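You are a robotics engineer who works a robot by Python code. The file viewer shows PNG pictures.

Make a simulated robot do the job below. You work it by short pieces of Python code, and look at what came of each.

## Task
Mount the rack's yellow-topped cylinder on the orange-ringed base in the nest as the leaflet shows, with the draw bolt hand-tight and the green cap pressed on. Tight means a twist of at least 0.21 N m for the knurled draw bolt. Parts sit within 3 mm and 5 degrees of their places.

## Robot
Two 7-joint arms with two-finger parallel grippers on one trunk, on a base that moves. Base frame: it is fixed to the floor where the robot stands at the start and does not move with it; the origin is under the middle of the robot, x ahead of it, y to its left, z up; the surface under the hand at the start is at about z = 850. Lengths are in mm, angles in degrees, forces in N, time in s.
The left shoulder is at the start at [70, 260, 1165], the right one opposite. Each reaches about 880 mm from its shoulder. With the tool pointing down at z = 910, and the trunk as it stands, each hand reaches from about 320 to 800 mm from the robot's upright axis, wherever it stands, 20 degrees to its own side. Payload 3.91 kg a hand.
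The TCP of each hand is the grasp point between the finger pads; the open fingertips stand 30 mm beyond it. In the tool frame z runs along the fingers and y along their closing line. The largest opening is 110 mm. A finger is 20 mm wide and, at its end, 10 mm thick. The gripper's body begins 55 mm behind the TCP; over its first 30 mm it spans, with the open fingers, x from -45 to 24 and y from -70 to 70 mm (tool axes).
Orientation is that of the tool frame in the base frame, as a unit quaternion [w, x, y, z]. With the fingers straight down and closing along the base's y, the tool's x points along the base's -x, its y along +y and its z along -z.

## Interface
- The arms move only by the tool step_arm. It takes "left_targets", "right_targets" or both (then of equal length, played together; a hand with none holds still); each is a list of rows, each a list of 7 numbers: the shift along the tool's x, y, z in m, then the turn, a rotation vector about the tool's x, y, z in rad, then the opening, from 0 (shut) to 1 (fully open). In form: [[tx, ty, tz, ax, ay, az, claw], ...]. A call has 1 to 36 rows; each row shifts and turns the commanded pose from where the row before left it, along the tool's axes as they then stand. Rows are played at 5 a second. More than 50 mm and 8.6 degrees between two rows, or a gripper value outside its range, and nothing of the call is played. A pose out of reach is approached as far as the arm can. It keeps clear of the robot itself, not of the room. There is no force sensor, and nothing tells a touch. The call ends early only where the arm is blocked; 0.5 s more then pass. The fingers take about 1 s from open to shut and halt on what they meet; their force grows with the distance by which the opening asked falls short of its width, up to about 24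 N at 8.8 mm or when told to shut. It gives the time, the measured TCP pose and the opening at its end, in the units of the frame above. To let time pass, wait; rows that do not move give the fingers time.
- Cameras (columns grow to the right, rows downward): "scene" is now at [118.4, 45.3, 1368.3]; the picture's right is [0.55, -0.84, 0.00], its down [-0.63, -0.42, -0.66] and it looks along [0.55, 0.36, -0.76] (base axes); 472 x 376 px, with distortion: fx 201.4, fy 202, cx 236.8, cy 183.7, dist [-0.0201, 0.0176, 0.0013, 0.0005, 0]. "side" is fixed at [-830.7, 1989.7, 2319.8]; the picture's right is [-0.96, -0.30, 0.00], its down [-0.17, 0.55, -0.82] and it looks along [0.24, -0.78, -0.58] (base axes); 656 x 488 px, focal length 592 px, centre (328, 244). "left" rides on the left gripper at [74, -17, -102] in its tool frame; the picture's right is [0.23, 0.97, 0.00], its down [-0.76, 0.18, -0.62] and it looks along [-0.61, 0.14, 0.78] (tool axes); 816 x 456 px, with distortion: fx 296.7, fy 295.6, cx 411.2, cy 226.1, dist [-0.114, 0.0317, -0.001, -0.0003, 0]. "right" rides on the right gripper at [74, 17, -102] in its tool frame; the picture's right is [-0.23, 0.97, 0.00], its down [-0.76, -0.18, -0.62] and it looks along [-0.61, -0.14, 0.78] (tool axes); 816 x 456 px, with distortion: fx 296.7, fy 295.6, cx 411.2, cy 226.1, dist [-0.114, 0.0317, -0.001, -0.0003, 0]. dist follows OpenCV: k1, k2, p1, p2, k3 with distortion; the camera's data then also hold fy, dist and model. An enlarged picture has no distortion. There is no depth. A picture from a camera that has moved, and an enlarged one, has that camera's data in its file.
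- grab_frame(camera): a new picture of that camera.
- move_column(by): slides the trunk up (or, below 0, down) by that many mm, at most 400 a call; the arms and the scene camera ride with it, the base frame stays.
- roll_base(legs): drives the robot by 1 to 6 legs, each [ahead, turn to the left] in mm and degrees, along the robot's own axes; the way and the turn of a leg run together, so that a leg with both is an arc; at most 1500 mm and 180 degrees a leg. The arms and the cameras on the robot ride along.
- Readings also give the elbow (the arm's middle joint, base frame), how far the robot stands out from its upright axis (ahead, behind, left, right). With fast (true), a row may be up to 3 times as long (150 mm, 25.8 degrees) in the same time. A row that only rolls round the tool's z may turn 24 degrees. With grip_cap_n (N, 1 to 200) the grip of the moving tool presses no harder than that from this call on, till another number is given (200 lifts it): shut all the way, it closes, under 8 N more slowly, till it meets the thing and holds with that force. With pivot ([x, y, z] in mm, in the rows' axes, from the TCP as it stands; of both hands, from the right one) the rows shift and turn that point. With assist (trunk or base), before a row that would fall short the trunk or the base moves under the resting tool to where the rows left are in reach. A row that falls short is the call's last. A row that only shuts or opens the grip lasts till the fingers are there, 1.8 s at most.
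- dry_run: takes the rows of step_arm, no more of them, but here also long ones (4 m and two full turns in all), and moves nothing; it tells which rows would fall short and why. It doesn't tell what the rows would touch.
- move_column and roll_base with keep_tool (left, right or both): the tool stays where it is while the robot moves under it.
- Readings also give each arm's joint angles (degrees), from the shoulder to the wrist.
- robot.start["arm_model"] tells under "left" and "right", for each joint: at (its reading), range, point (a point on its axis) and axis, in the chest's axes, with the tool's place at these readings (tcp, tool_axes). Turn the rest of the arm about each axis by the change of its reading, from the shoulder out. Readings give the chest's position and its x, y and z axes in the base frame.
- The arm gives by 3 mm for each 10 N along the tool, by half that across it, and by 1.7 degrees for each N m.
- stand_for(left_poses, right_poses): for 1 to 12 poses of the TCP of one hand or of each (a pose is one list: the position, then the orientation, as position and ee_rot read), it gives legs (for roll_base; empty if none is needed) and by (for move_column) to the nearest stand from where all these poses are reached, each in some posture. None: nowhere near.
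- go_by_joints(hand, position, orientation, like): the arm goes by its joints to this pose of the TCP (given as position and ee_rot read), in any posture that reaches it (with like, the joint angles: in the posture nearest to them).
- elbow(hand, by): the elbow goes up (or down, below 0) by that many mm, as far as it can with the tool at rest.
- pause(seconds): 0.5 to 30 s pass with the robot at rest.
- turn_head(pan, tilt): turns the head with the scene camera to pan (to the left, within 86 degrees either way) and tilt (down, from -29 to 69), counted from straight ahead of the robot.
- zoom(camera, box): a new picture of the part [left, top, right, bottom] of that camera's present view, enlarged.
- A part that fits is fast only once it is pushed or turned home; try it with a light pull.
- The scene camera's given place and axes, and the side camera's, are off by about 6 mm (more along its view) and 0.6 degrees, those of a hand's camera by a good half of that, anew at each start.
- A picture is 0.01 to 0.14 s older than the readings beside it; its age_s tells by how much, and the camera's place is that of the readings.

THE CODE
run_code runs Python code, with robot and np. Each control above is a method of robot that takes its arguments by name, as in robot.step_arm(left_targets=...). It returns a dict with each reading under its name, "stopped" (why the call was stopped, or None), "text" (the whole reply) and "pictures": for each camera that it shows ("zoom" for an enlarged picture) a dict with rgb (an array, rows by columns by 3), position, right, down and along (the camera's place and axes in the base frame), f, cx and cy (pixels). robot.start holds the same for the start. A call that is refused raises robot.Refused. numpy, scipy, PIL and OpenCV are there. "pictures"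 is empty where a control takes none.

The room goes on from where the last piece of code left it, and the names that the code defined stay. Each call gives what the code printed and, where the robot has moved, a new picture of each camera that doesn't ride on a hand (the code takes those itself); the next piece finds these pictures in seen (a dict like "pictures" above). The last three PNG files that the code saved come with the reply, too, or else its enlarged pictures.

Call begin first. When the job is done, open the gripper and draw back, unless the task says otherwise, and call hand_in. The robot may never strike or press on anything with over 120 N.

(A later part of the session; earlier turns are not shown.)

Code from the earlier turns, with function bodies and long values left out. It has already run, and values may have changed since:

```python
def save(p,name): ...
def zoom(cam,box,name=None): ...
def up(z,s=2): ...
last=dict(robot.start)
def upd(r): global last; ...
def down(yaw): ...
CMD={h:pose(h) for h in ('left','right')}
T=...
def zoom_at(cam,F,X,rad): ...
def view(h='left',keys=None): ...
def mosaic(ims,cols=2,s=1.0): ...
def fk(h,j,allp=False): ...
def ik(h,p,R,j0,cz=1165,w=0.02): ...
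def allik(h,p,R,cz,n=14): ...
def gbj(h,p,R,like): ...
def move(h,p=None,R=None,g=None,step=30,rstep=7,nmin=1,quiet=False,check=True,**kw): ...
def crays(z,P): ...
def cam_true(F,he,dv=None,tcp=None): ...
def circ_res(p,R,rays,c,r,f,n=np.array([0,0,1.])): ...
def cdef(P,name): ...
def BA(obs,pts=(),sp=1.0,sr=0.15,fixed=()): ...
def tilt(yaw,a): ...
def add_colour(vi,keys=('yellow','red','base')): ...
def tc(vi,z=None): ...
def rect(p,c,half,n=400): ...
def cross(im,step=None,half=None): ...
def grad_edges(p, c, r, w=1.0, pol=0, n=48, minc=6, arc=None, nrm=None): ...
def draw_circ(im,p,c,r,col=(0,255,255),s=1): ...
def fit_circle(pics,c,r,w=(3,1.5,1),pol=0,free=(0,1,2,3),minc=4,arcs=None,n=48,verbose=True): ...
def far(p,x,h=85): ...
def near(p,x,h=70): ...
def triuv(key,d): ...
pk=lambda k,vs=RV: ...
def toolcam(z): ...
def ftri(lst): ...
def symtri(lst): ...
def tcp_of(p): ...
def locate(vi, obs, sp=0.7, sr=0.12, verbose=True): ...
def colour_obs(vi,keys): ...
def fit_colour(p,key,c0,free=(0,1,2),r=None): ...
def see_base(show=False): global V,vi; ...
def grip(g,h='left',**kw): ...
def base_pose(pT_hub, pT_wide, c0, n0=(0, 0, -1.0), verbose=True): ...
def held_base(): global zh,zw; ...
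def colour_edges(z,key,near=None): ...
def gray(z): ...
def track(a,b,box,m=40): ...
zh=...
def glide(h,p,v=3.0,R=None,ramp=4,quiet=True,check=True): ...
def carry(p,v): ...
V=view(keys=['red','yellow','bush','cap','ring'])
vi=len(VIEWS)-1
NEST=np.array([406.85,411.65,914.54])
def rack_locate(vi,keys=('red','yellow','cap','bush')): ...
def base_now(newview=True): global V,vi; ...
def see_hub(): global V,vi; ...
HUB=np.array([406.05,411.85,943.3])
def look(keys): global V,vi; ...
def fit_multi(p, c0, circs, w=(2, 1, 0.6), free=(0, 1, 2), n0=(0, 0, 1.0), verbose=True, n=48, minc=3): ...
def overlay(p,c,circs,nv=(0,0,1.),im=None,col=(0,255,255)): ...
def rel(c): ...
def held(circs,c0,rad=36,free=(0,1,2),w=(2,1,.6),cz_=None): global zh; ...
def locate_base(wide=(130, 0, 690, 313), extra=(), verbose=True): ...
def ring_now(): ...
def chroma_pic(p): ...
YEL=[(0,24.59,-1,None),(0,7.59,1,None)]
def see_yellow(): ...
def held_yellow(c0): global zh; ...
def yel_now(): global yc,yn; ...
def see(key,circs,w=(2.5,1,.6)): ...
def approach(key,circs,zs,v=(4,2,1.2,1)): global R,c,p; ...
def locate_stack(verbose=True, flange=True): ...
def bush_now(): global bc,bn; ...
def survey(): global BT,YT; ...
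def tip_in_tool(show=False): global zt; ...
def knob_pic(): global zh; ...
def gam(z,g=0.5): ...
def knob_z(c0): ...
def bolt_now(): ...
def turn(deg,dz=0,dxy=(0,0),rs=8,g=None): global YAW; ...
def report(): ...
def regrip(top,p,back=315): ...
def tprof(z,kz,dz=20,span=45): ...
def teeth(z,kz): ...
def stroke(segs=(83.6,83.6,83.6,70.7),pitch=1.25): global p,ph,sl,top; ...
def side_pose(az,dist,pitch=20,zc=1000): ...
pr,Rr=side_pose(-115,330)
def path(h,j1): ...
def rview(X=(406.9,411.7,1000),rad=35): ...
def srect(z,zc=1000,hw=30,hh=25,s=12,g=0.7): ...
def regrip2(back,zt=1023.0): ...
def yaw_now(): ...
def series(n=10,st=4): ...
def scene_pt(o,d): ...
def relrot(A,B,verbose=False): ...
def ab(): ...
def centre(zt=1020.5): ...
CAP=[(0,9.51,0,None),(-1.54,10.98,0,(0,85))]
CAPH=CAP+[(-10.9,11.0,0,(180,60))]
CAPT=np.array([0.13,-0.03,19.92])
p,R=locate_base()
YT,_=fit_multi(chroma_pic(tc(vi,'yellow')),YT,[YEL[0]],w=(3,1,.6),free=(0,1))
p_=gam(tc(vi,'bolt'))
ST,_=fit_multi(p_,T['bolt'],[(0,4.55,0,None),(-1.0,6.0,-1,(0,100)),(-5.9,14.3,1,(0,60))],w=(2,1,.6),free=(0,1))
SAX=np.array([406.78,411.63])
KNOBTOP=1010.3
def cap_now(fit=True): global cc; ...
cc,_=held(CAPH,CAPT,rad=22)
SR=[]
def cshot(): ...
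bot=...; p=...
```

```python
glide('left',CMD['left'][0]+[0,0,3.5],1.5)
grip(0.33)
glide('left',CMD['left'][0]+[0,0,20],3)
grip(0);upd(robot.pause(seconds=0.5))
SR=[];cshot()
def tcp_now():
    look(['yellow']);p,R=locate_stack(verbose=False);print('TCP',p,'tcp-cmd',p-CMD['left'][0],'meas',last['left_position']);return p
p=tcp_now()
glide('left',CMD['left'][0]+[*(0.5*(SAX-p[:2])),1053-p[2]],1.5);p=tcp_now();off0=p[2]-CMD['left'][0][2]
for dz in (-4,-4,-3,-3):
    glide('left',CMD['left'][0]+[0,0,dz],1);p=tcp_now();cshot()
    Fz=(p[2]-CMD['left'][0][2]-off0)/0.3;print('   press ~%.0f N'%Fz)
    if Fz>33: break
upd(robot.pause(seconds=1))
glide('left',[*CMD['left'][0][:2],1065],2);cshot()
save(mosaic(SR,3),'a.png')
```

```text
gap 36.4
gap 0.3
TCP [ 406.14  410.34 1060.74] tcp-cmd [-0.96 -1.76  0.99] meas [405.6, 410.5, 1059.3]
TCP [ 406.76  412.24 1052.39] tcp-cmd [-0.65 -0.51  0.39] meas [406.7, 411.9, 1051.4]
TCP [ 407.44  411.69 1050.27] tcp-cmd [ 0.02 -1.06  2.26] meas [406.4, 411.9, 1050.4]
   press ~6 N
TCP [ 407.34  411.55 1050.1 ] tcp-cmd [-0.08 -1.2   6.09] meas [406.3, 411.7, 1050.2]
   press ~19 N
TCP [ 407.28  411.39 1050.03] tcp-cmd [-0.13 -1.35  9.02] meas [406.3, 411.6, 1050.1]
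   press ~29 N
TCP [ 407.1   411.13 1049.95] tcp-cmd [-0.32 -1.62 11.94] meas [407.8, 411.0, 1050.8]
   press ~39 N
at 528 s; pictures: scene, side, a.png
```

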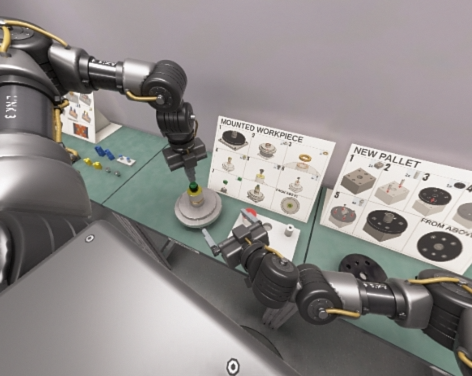

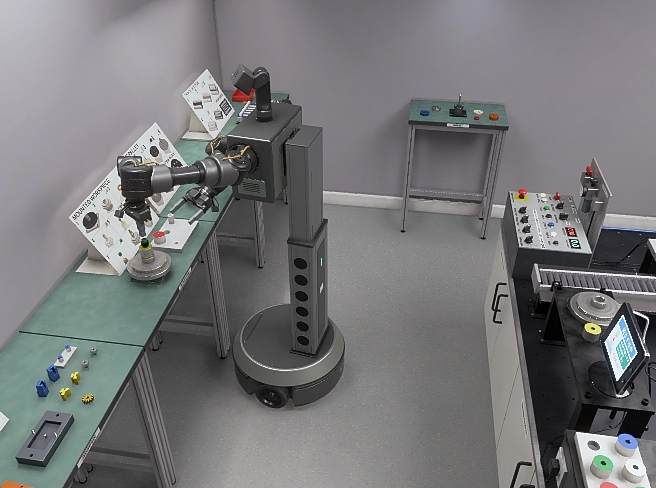

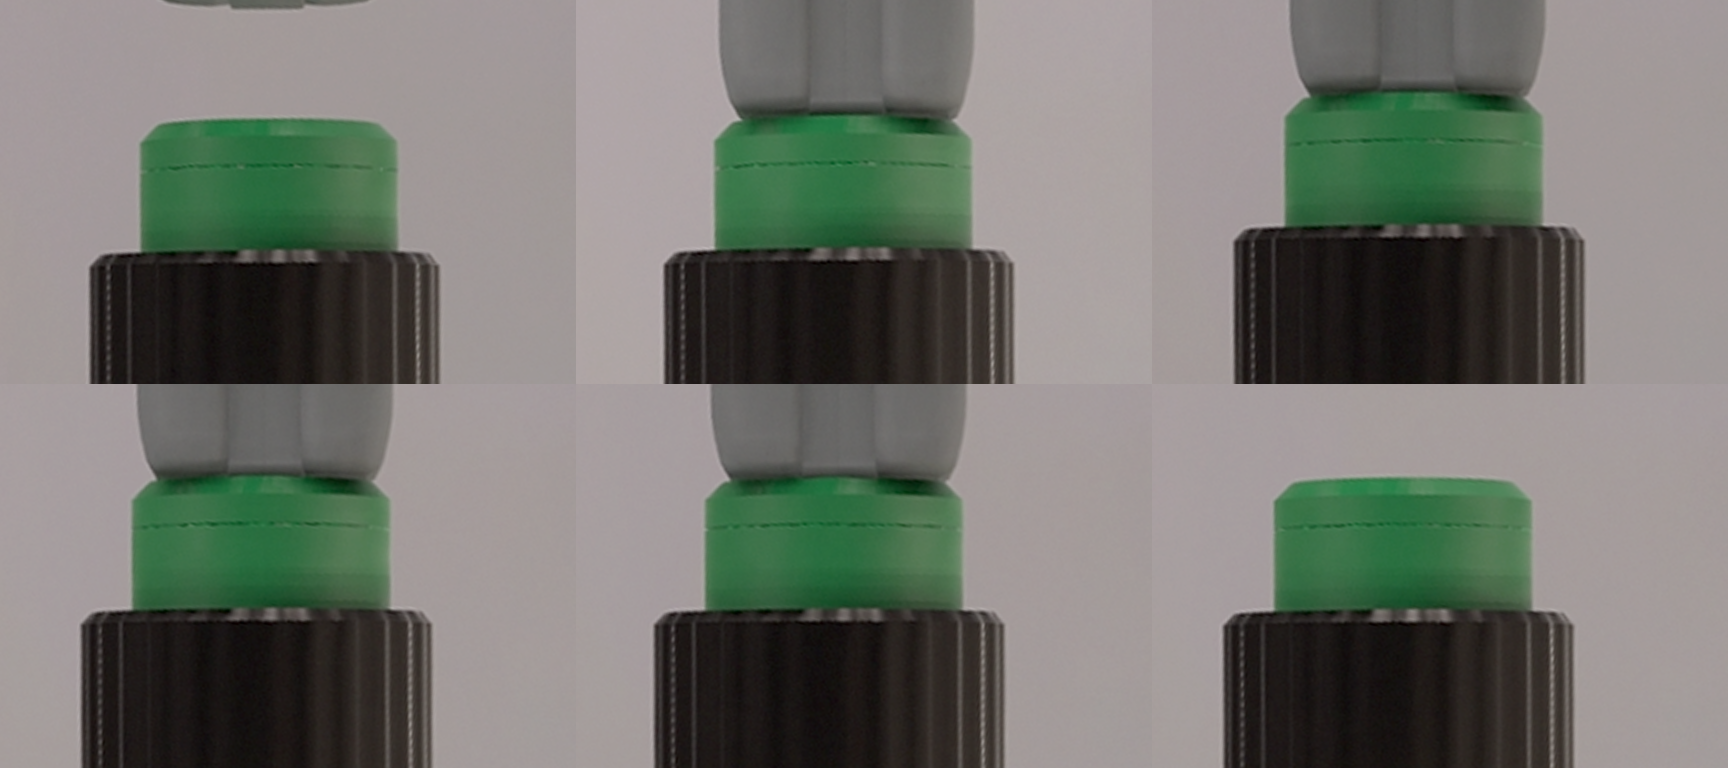

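```python
grip(0.33)
p=tcp_now()
glide('left',CMD['left'][0]+[*(0.5*(SAX-p[:2])),1042.5-p[2]],2);p=tcp_now()
for it in range(3):
    if np.linalg.norm(SAX-p[:2])<0.5: break
    glide('left',CMD['left'][0]+[*(0.4*(SAX-p[:2])),0],1);p=tcp_now()
grip(0,grip_cap_n=2);upd(robot.pause(seconds=1.5));print(last['left_finger_gap'])
SR=[];cshot()
glide('left',CMD['left'][0]+[0,0,2],0.7);p=tcp_now();cshot()
glide('left',CMD['left'][0]+[0,0,2],0.7);p=tcp_now();cshot();print(last['left_finger_gap'])
save(mosaic(SR,3),'a.png')
```

```text
gap 36.0
TCP [ 407.94  412.02 1065.75] tcp-cmd [ 0.52 -0.73  0.75] meas [408.6, 412.5, 1065.2]
TCP [ 408.32  412.24 1042.07] tcp-cmd [ 1.48 -0.32  0.32] meas [409.3, 413.4, 1041.8]
TCP [ 407.66  411.96 1042.73] tcp-cmd [ 1.43 -0.35  0.98] meas [406.9, 412.6, 1042.6]
TCP [ 405.87  412.64 1042.08] tcp-cmd [-0.01  0.46  0.33] meas [406.3, 412.5, 1041.2]
TCP [ 405.57  411.29 1042.  ] tcp-cmd [-0.67 -0.48  0.25] meas [405.6, 411.0, 1040.8]
gap 21.9
21.6
TCP [ 407.    411.2  1043.71] tcp-cmd [ 0.76 -0.57 -0.05] meas [408.2, 411.5, 1043.9]
TCP [ 407.02  411.12 1046.03] tcp-cmd [ 0.79 -0.65  0.27] meas [408.3, 411.9, 1046.1]
21.6
at 541 s; pictures: scene, side, a.png
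```

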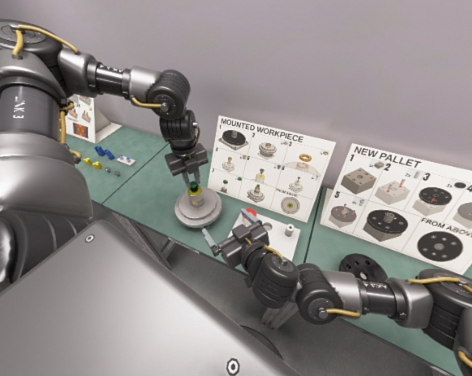

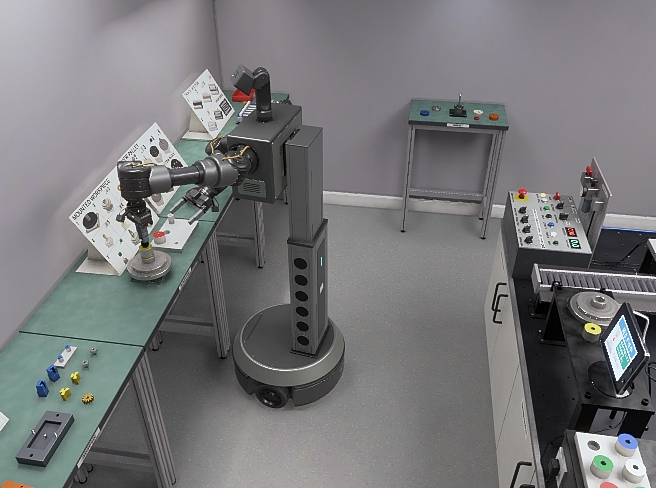

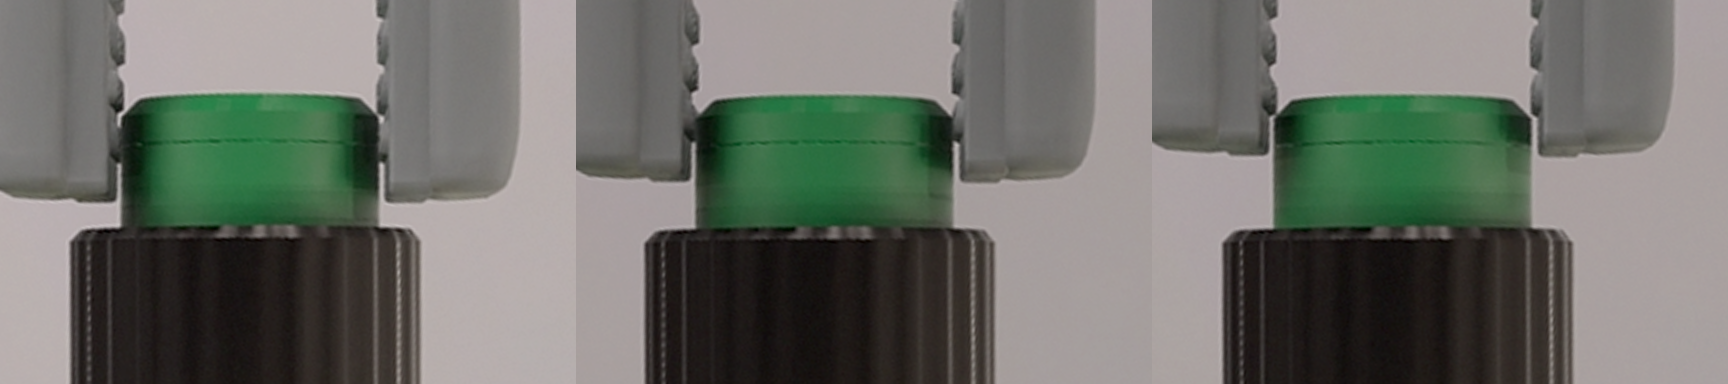

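```python
grip(0.5,grip_cap_n=200)
glide('left',CMD['left'][0]+[0,0,45],4)
grip(1.0)
move('left',[410,412,1110],down(-10));YAW=-10
T['cap']=np.array([406.8,411.65,1021.2]);T['red']=np.array([469.69,228.75,909.74])
look(['yellow','cap','red']);p,R=locate_base()
y_,_=fit_multi(chroma_pic(tc(vi,'yellow')),YT,[YEL[0]],w=(3,1,.6))
c_,n_=fit_multi(tc(vi,'cap'),T['cap'],CAP,free=(0,1))
r_,_=fit_multi(chroma_pic(tc(vi,'red')),T['red'],YEL,w=(3,1,.6),free=(0,1))
print('hub-pin',(HUB-NEST)[:2],'yellow-pin',y_-NEST,'cap-pin',c_-NEST,'red moved',r_-T['red'])
a=V['F']
zr=rview((406.9,411.7,965),80);b=srect(zr,962,95,75,5.5,0.8)
move('right',[335,-10,1060],Rr,step=20)
move('left',[380,500,1200],down(-30))
save(a,'a.png');save(b,'b.png');save(up(zoom('scene',[150,110,335,275]),1.8),'c.png')
```

```text
gap 54.7
gap 109.9
left pos [ 409.4  411.3 1109.8] meas-cmd [-0.6 -0.7 -0.2] roterr [-0.21  0.25 -0.33] yaw -10.3 gap 109.9 j [ 128.9   60.5 -127.4  124.6  -77.7   13.7  139. ] t 550.3
dv [ 0.83  0.32 -0.14  0.06 -0.08 -0.  ] med res 0.14 TCP [ 409.56  412.26 1110.14] tcp-cmd [-0.44  0.26  0.14] rot-cmd [-0.11  0.16 -0.42]
fit [406.94 412.06 986.09] tilt [0. 0.] n [48] med 0.09 inl 0.94
fit [ 406.78  411.58 1021.2 ] tilt [0. 0.] n [33, 41] med 0.22 inl 0.91
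fit [470.04 228.78 909.74] tilt [0. 0.] n [48, 48] med 0.11 inl 1.0
hub-pin [-0.8  0.2] yellow-pin [ 0.09  0.41 71.55] cap-pin [ -0.07  -0.07 106.66] red moved [0.35 0.03 0.  ]
Traceback (most recent call last):
  File "code85", line 14, in <module>
    move('right',[335,-10,1060],Rr,step=20)
    ~~~~^^^^^^^^^^^^^^^^^^^^^^^^^^^^^^^^^^^
  File "code12", line 10, in move
    if 'every row is in reach' not in d['text']: raise RuntimeError(d['text'])
                                                 ^^^^^^^^^^^^^^^^^^^^^^^^^^^^^
RuntimeError: right hand would fall short: row 12 (row 12: joint 4 at its end (1 is at the shoulder); short by 16.0 mm and 0.0 degrees; the last pose is in reach with the trunk moved by 50.0 mm; with assist the robot looks for a place from which the rows are in reach)
at 550 s; pictures: scene, side, 1408_zoom.png, 1409_zoom.png, 1411_zoom.png
```

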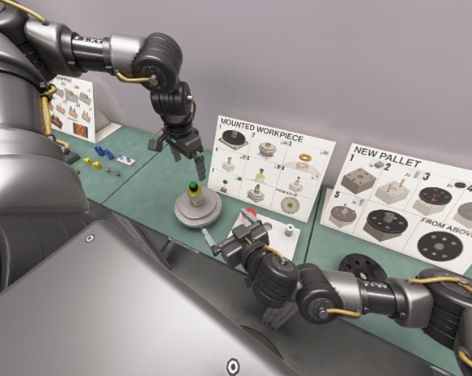

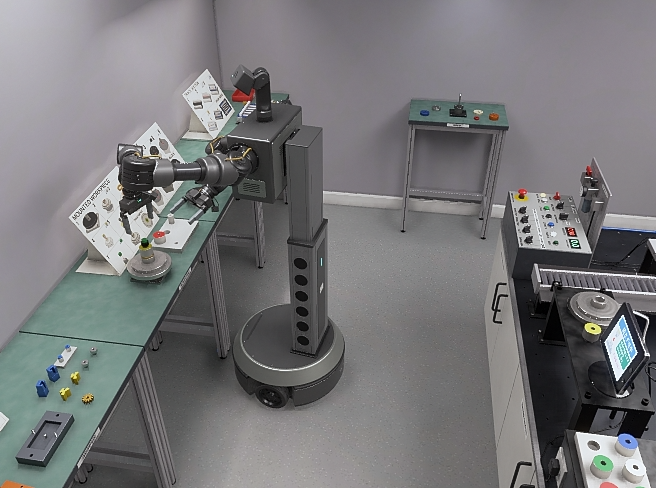

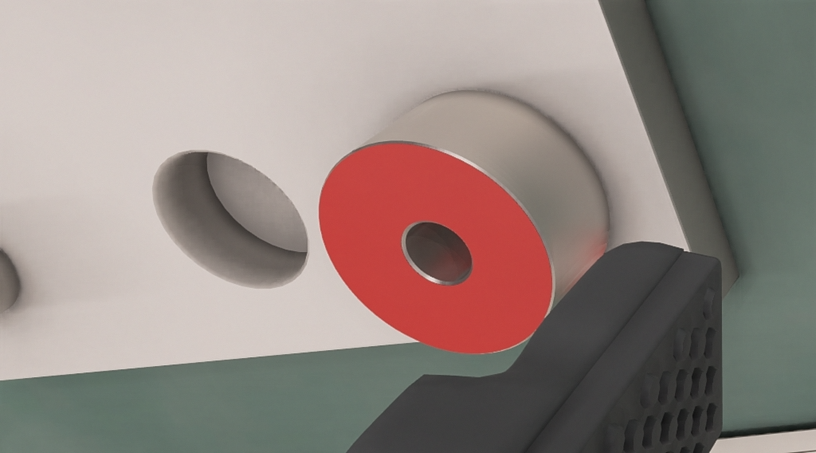

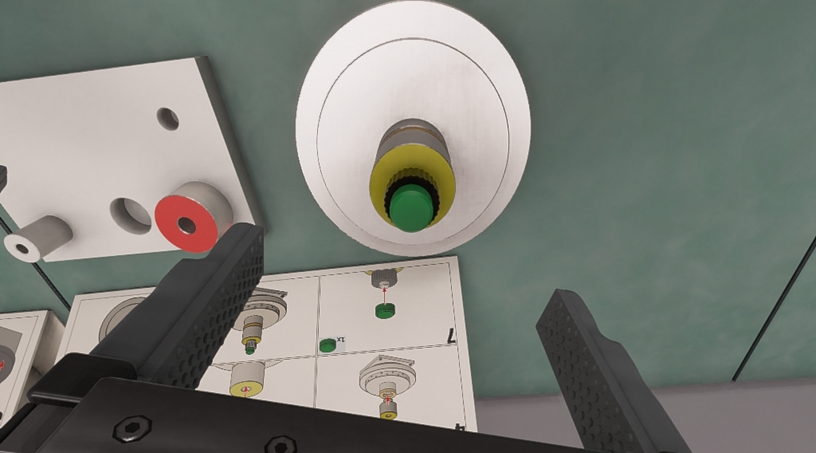

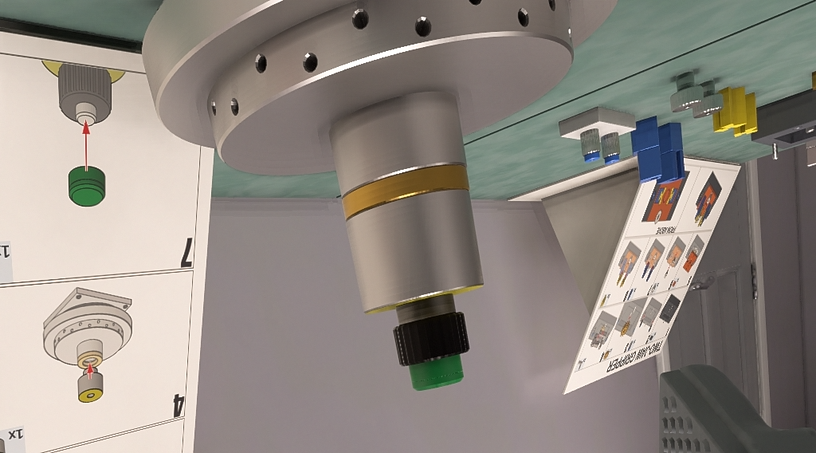

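```python
move('right',[335,-10,1040],Rr,step=20)
move('left',[400,520,1170],down(-30))
upd(robot.pause(seconds=2))
save(up(zoom('scene',[140,105,335,280]),1.9),'a.png');save(up(zoom('side',[95,195,215,295]),1.4),'b.png')
```

```text
right pos [ 333.8  -11.7 1040. ] meas-cmd [-1.2 -1.7  0. ] roterr [-0.27  0.11  0.01] yaw 65.0 gap 110.1 j [  58.3   37.3 -115.1  143.2   28.1  -43.3   38.6] t 553.1
Traceback (most recent call last):
  File "code86", line 3, in <module>
    move('left',[400,520,1170],down(-30))
    ~~~~^^^^^^^^^^^^^^^^^^^^^^^^^^^^^^^^^
  File "code12", line 10, in move
    if 'every row is in reach' not in d['text']: raise RuntimeError(d['text'])
                                                 ^^^^^^^^^^^^^^^^^^^^^^^^^^^^^
RuntimeError: left hand would fall short: row 5 (row 5: joint 3, 5 at its end (1 is at the shoulder); short by 4.0 mm and 1.0 degrees; another posture of the arm reaches the last pose; with assist the robot looks for a place from which the rows are in reach)
at 553 s; pictures: scene, side
```

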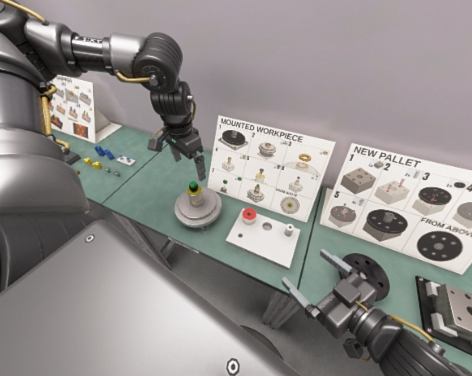

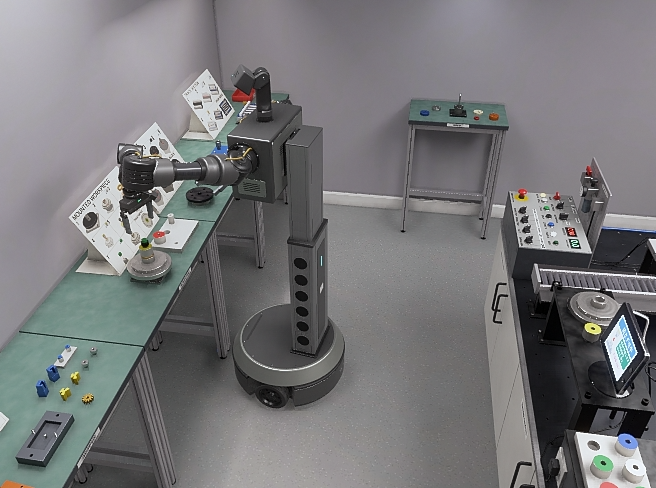

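```python
move('left',[405,440,1140],down(-20))
upd(robot.move_column(by=100))
upd(robot.pause(seconds=2));print(last['left_position'],last['right_position'],last['left_finger_gap'],last['right_finger_gap'])
save(up(zoom('scene',[150,120,320,275]),1.9),'a.png');save(up(zoom('side',[95,195,215,295]),1.4),'b.png')
```

```text
left pos [ 403.1  440.9 1140.4] meas-cmd [-1.9  0.9  0.4] roterr [-0.23  0.04 -0.51] yaw -20.5 gap 109.9 j [ 137.1   63.2 -130.7  122.4  -81.8   18.   122.7] t 554.0
[402.7, 440.9, 1239.5] [334.3, -11.4, 1140.5] 109.9 110.1
at 558 s; pictures: scene, side, a.png, b.png
```

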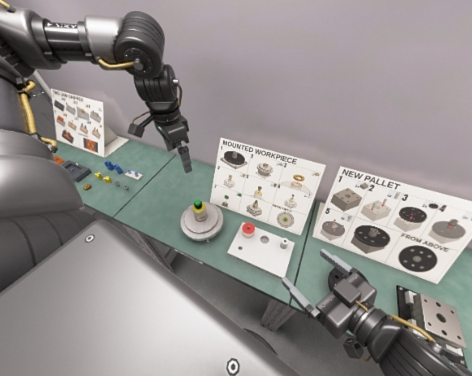

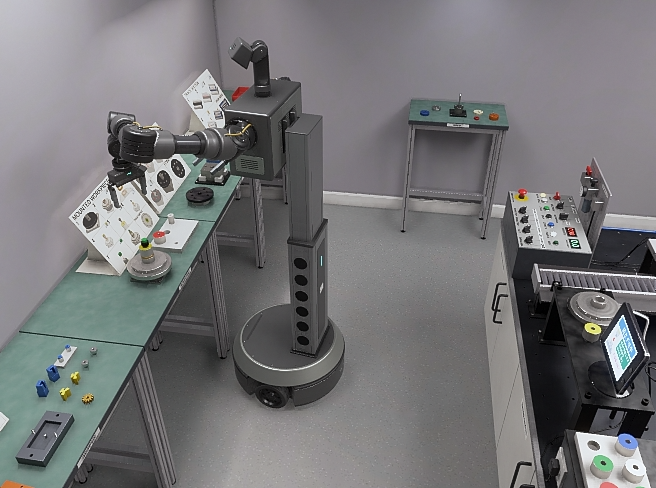

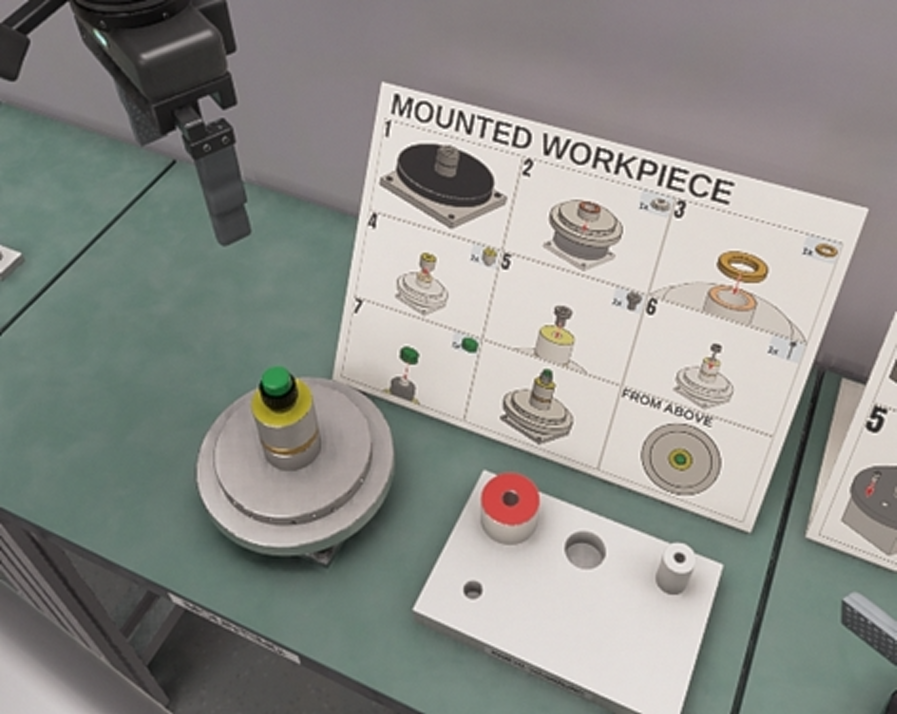

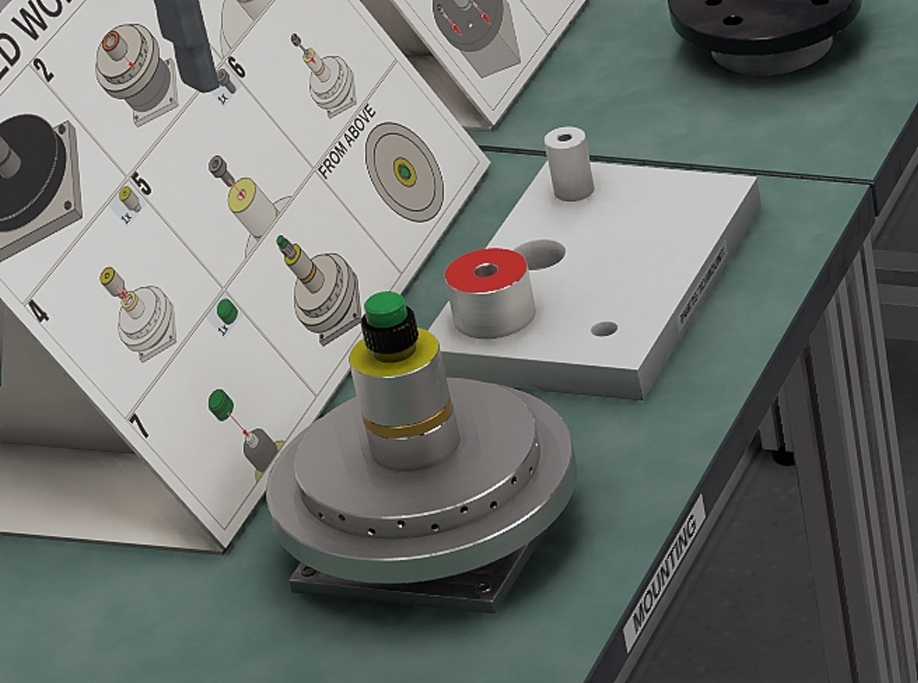

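Request:
hand_in()

```text
Handed in.
```

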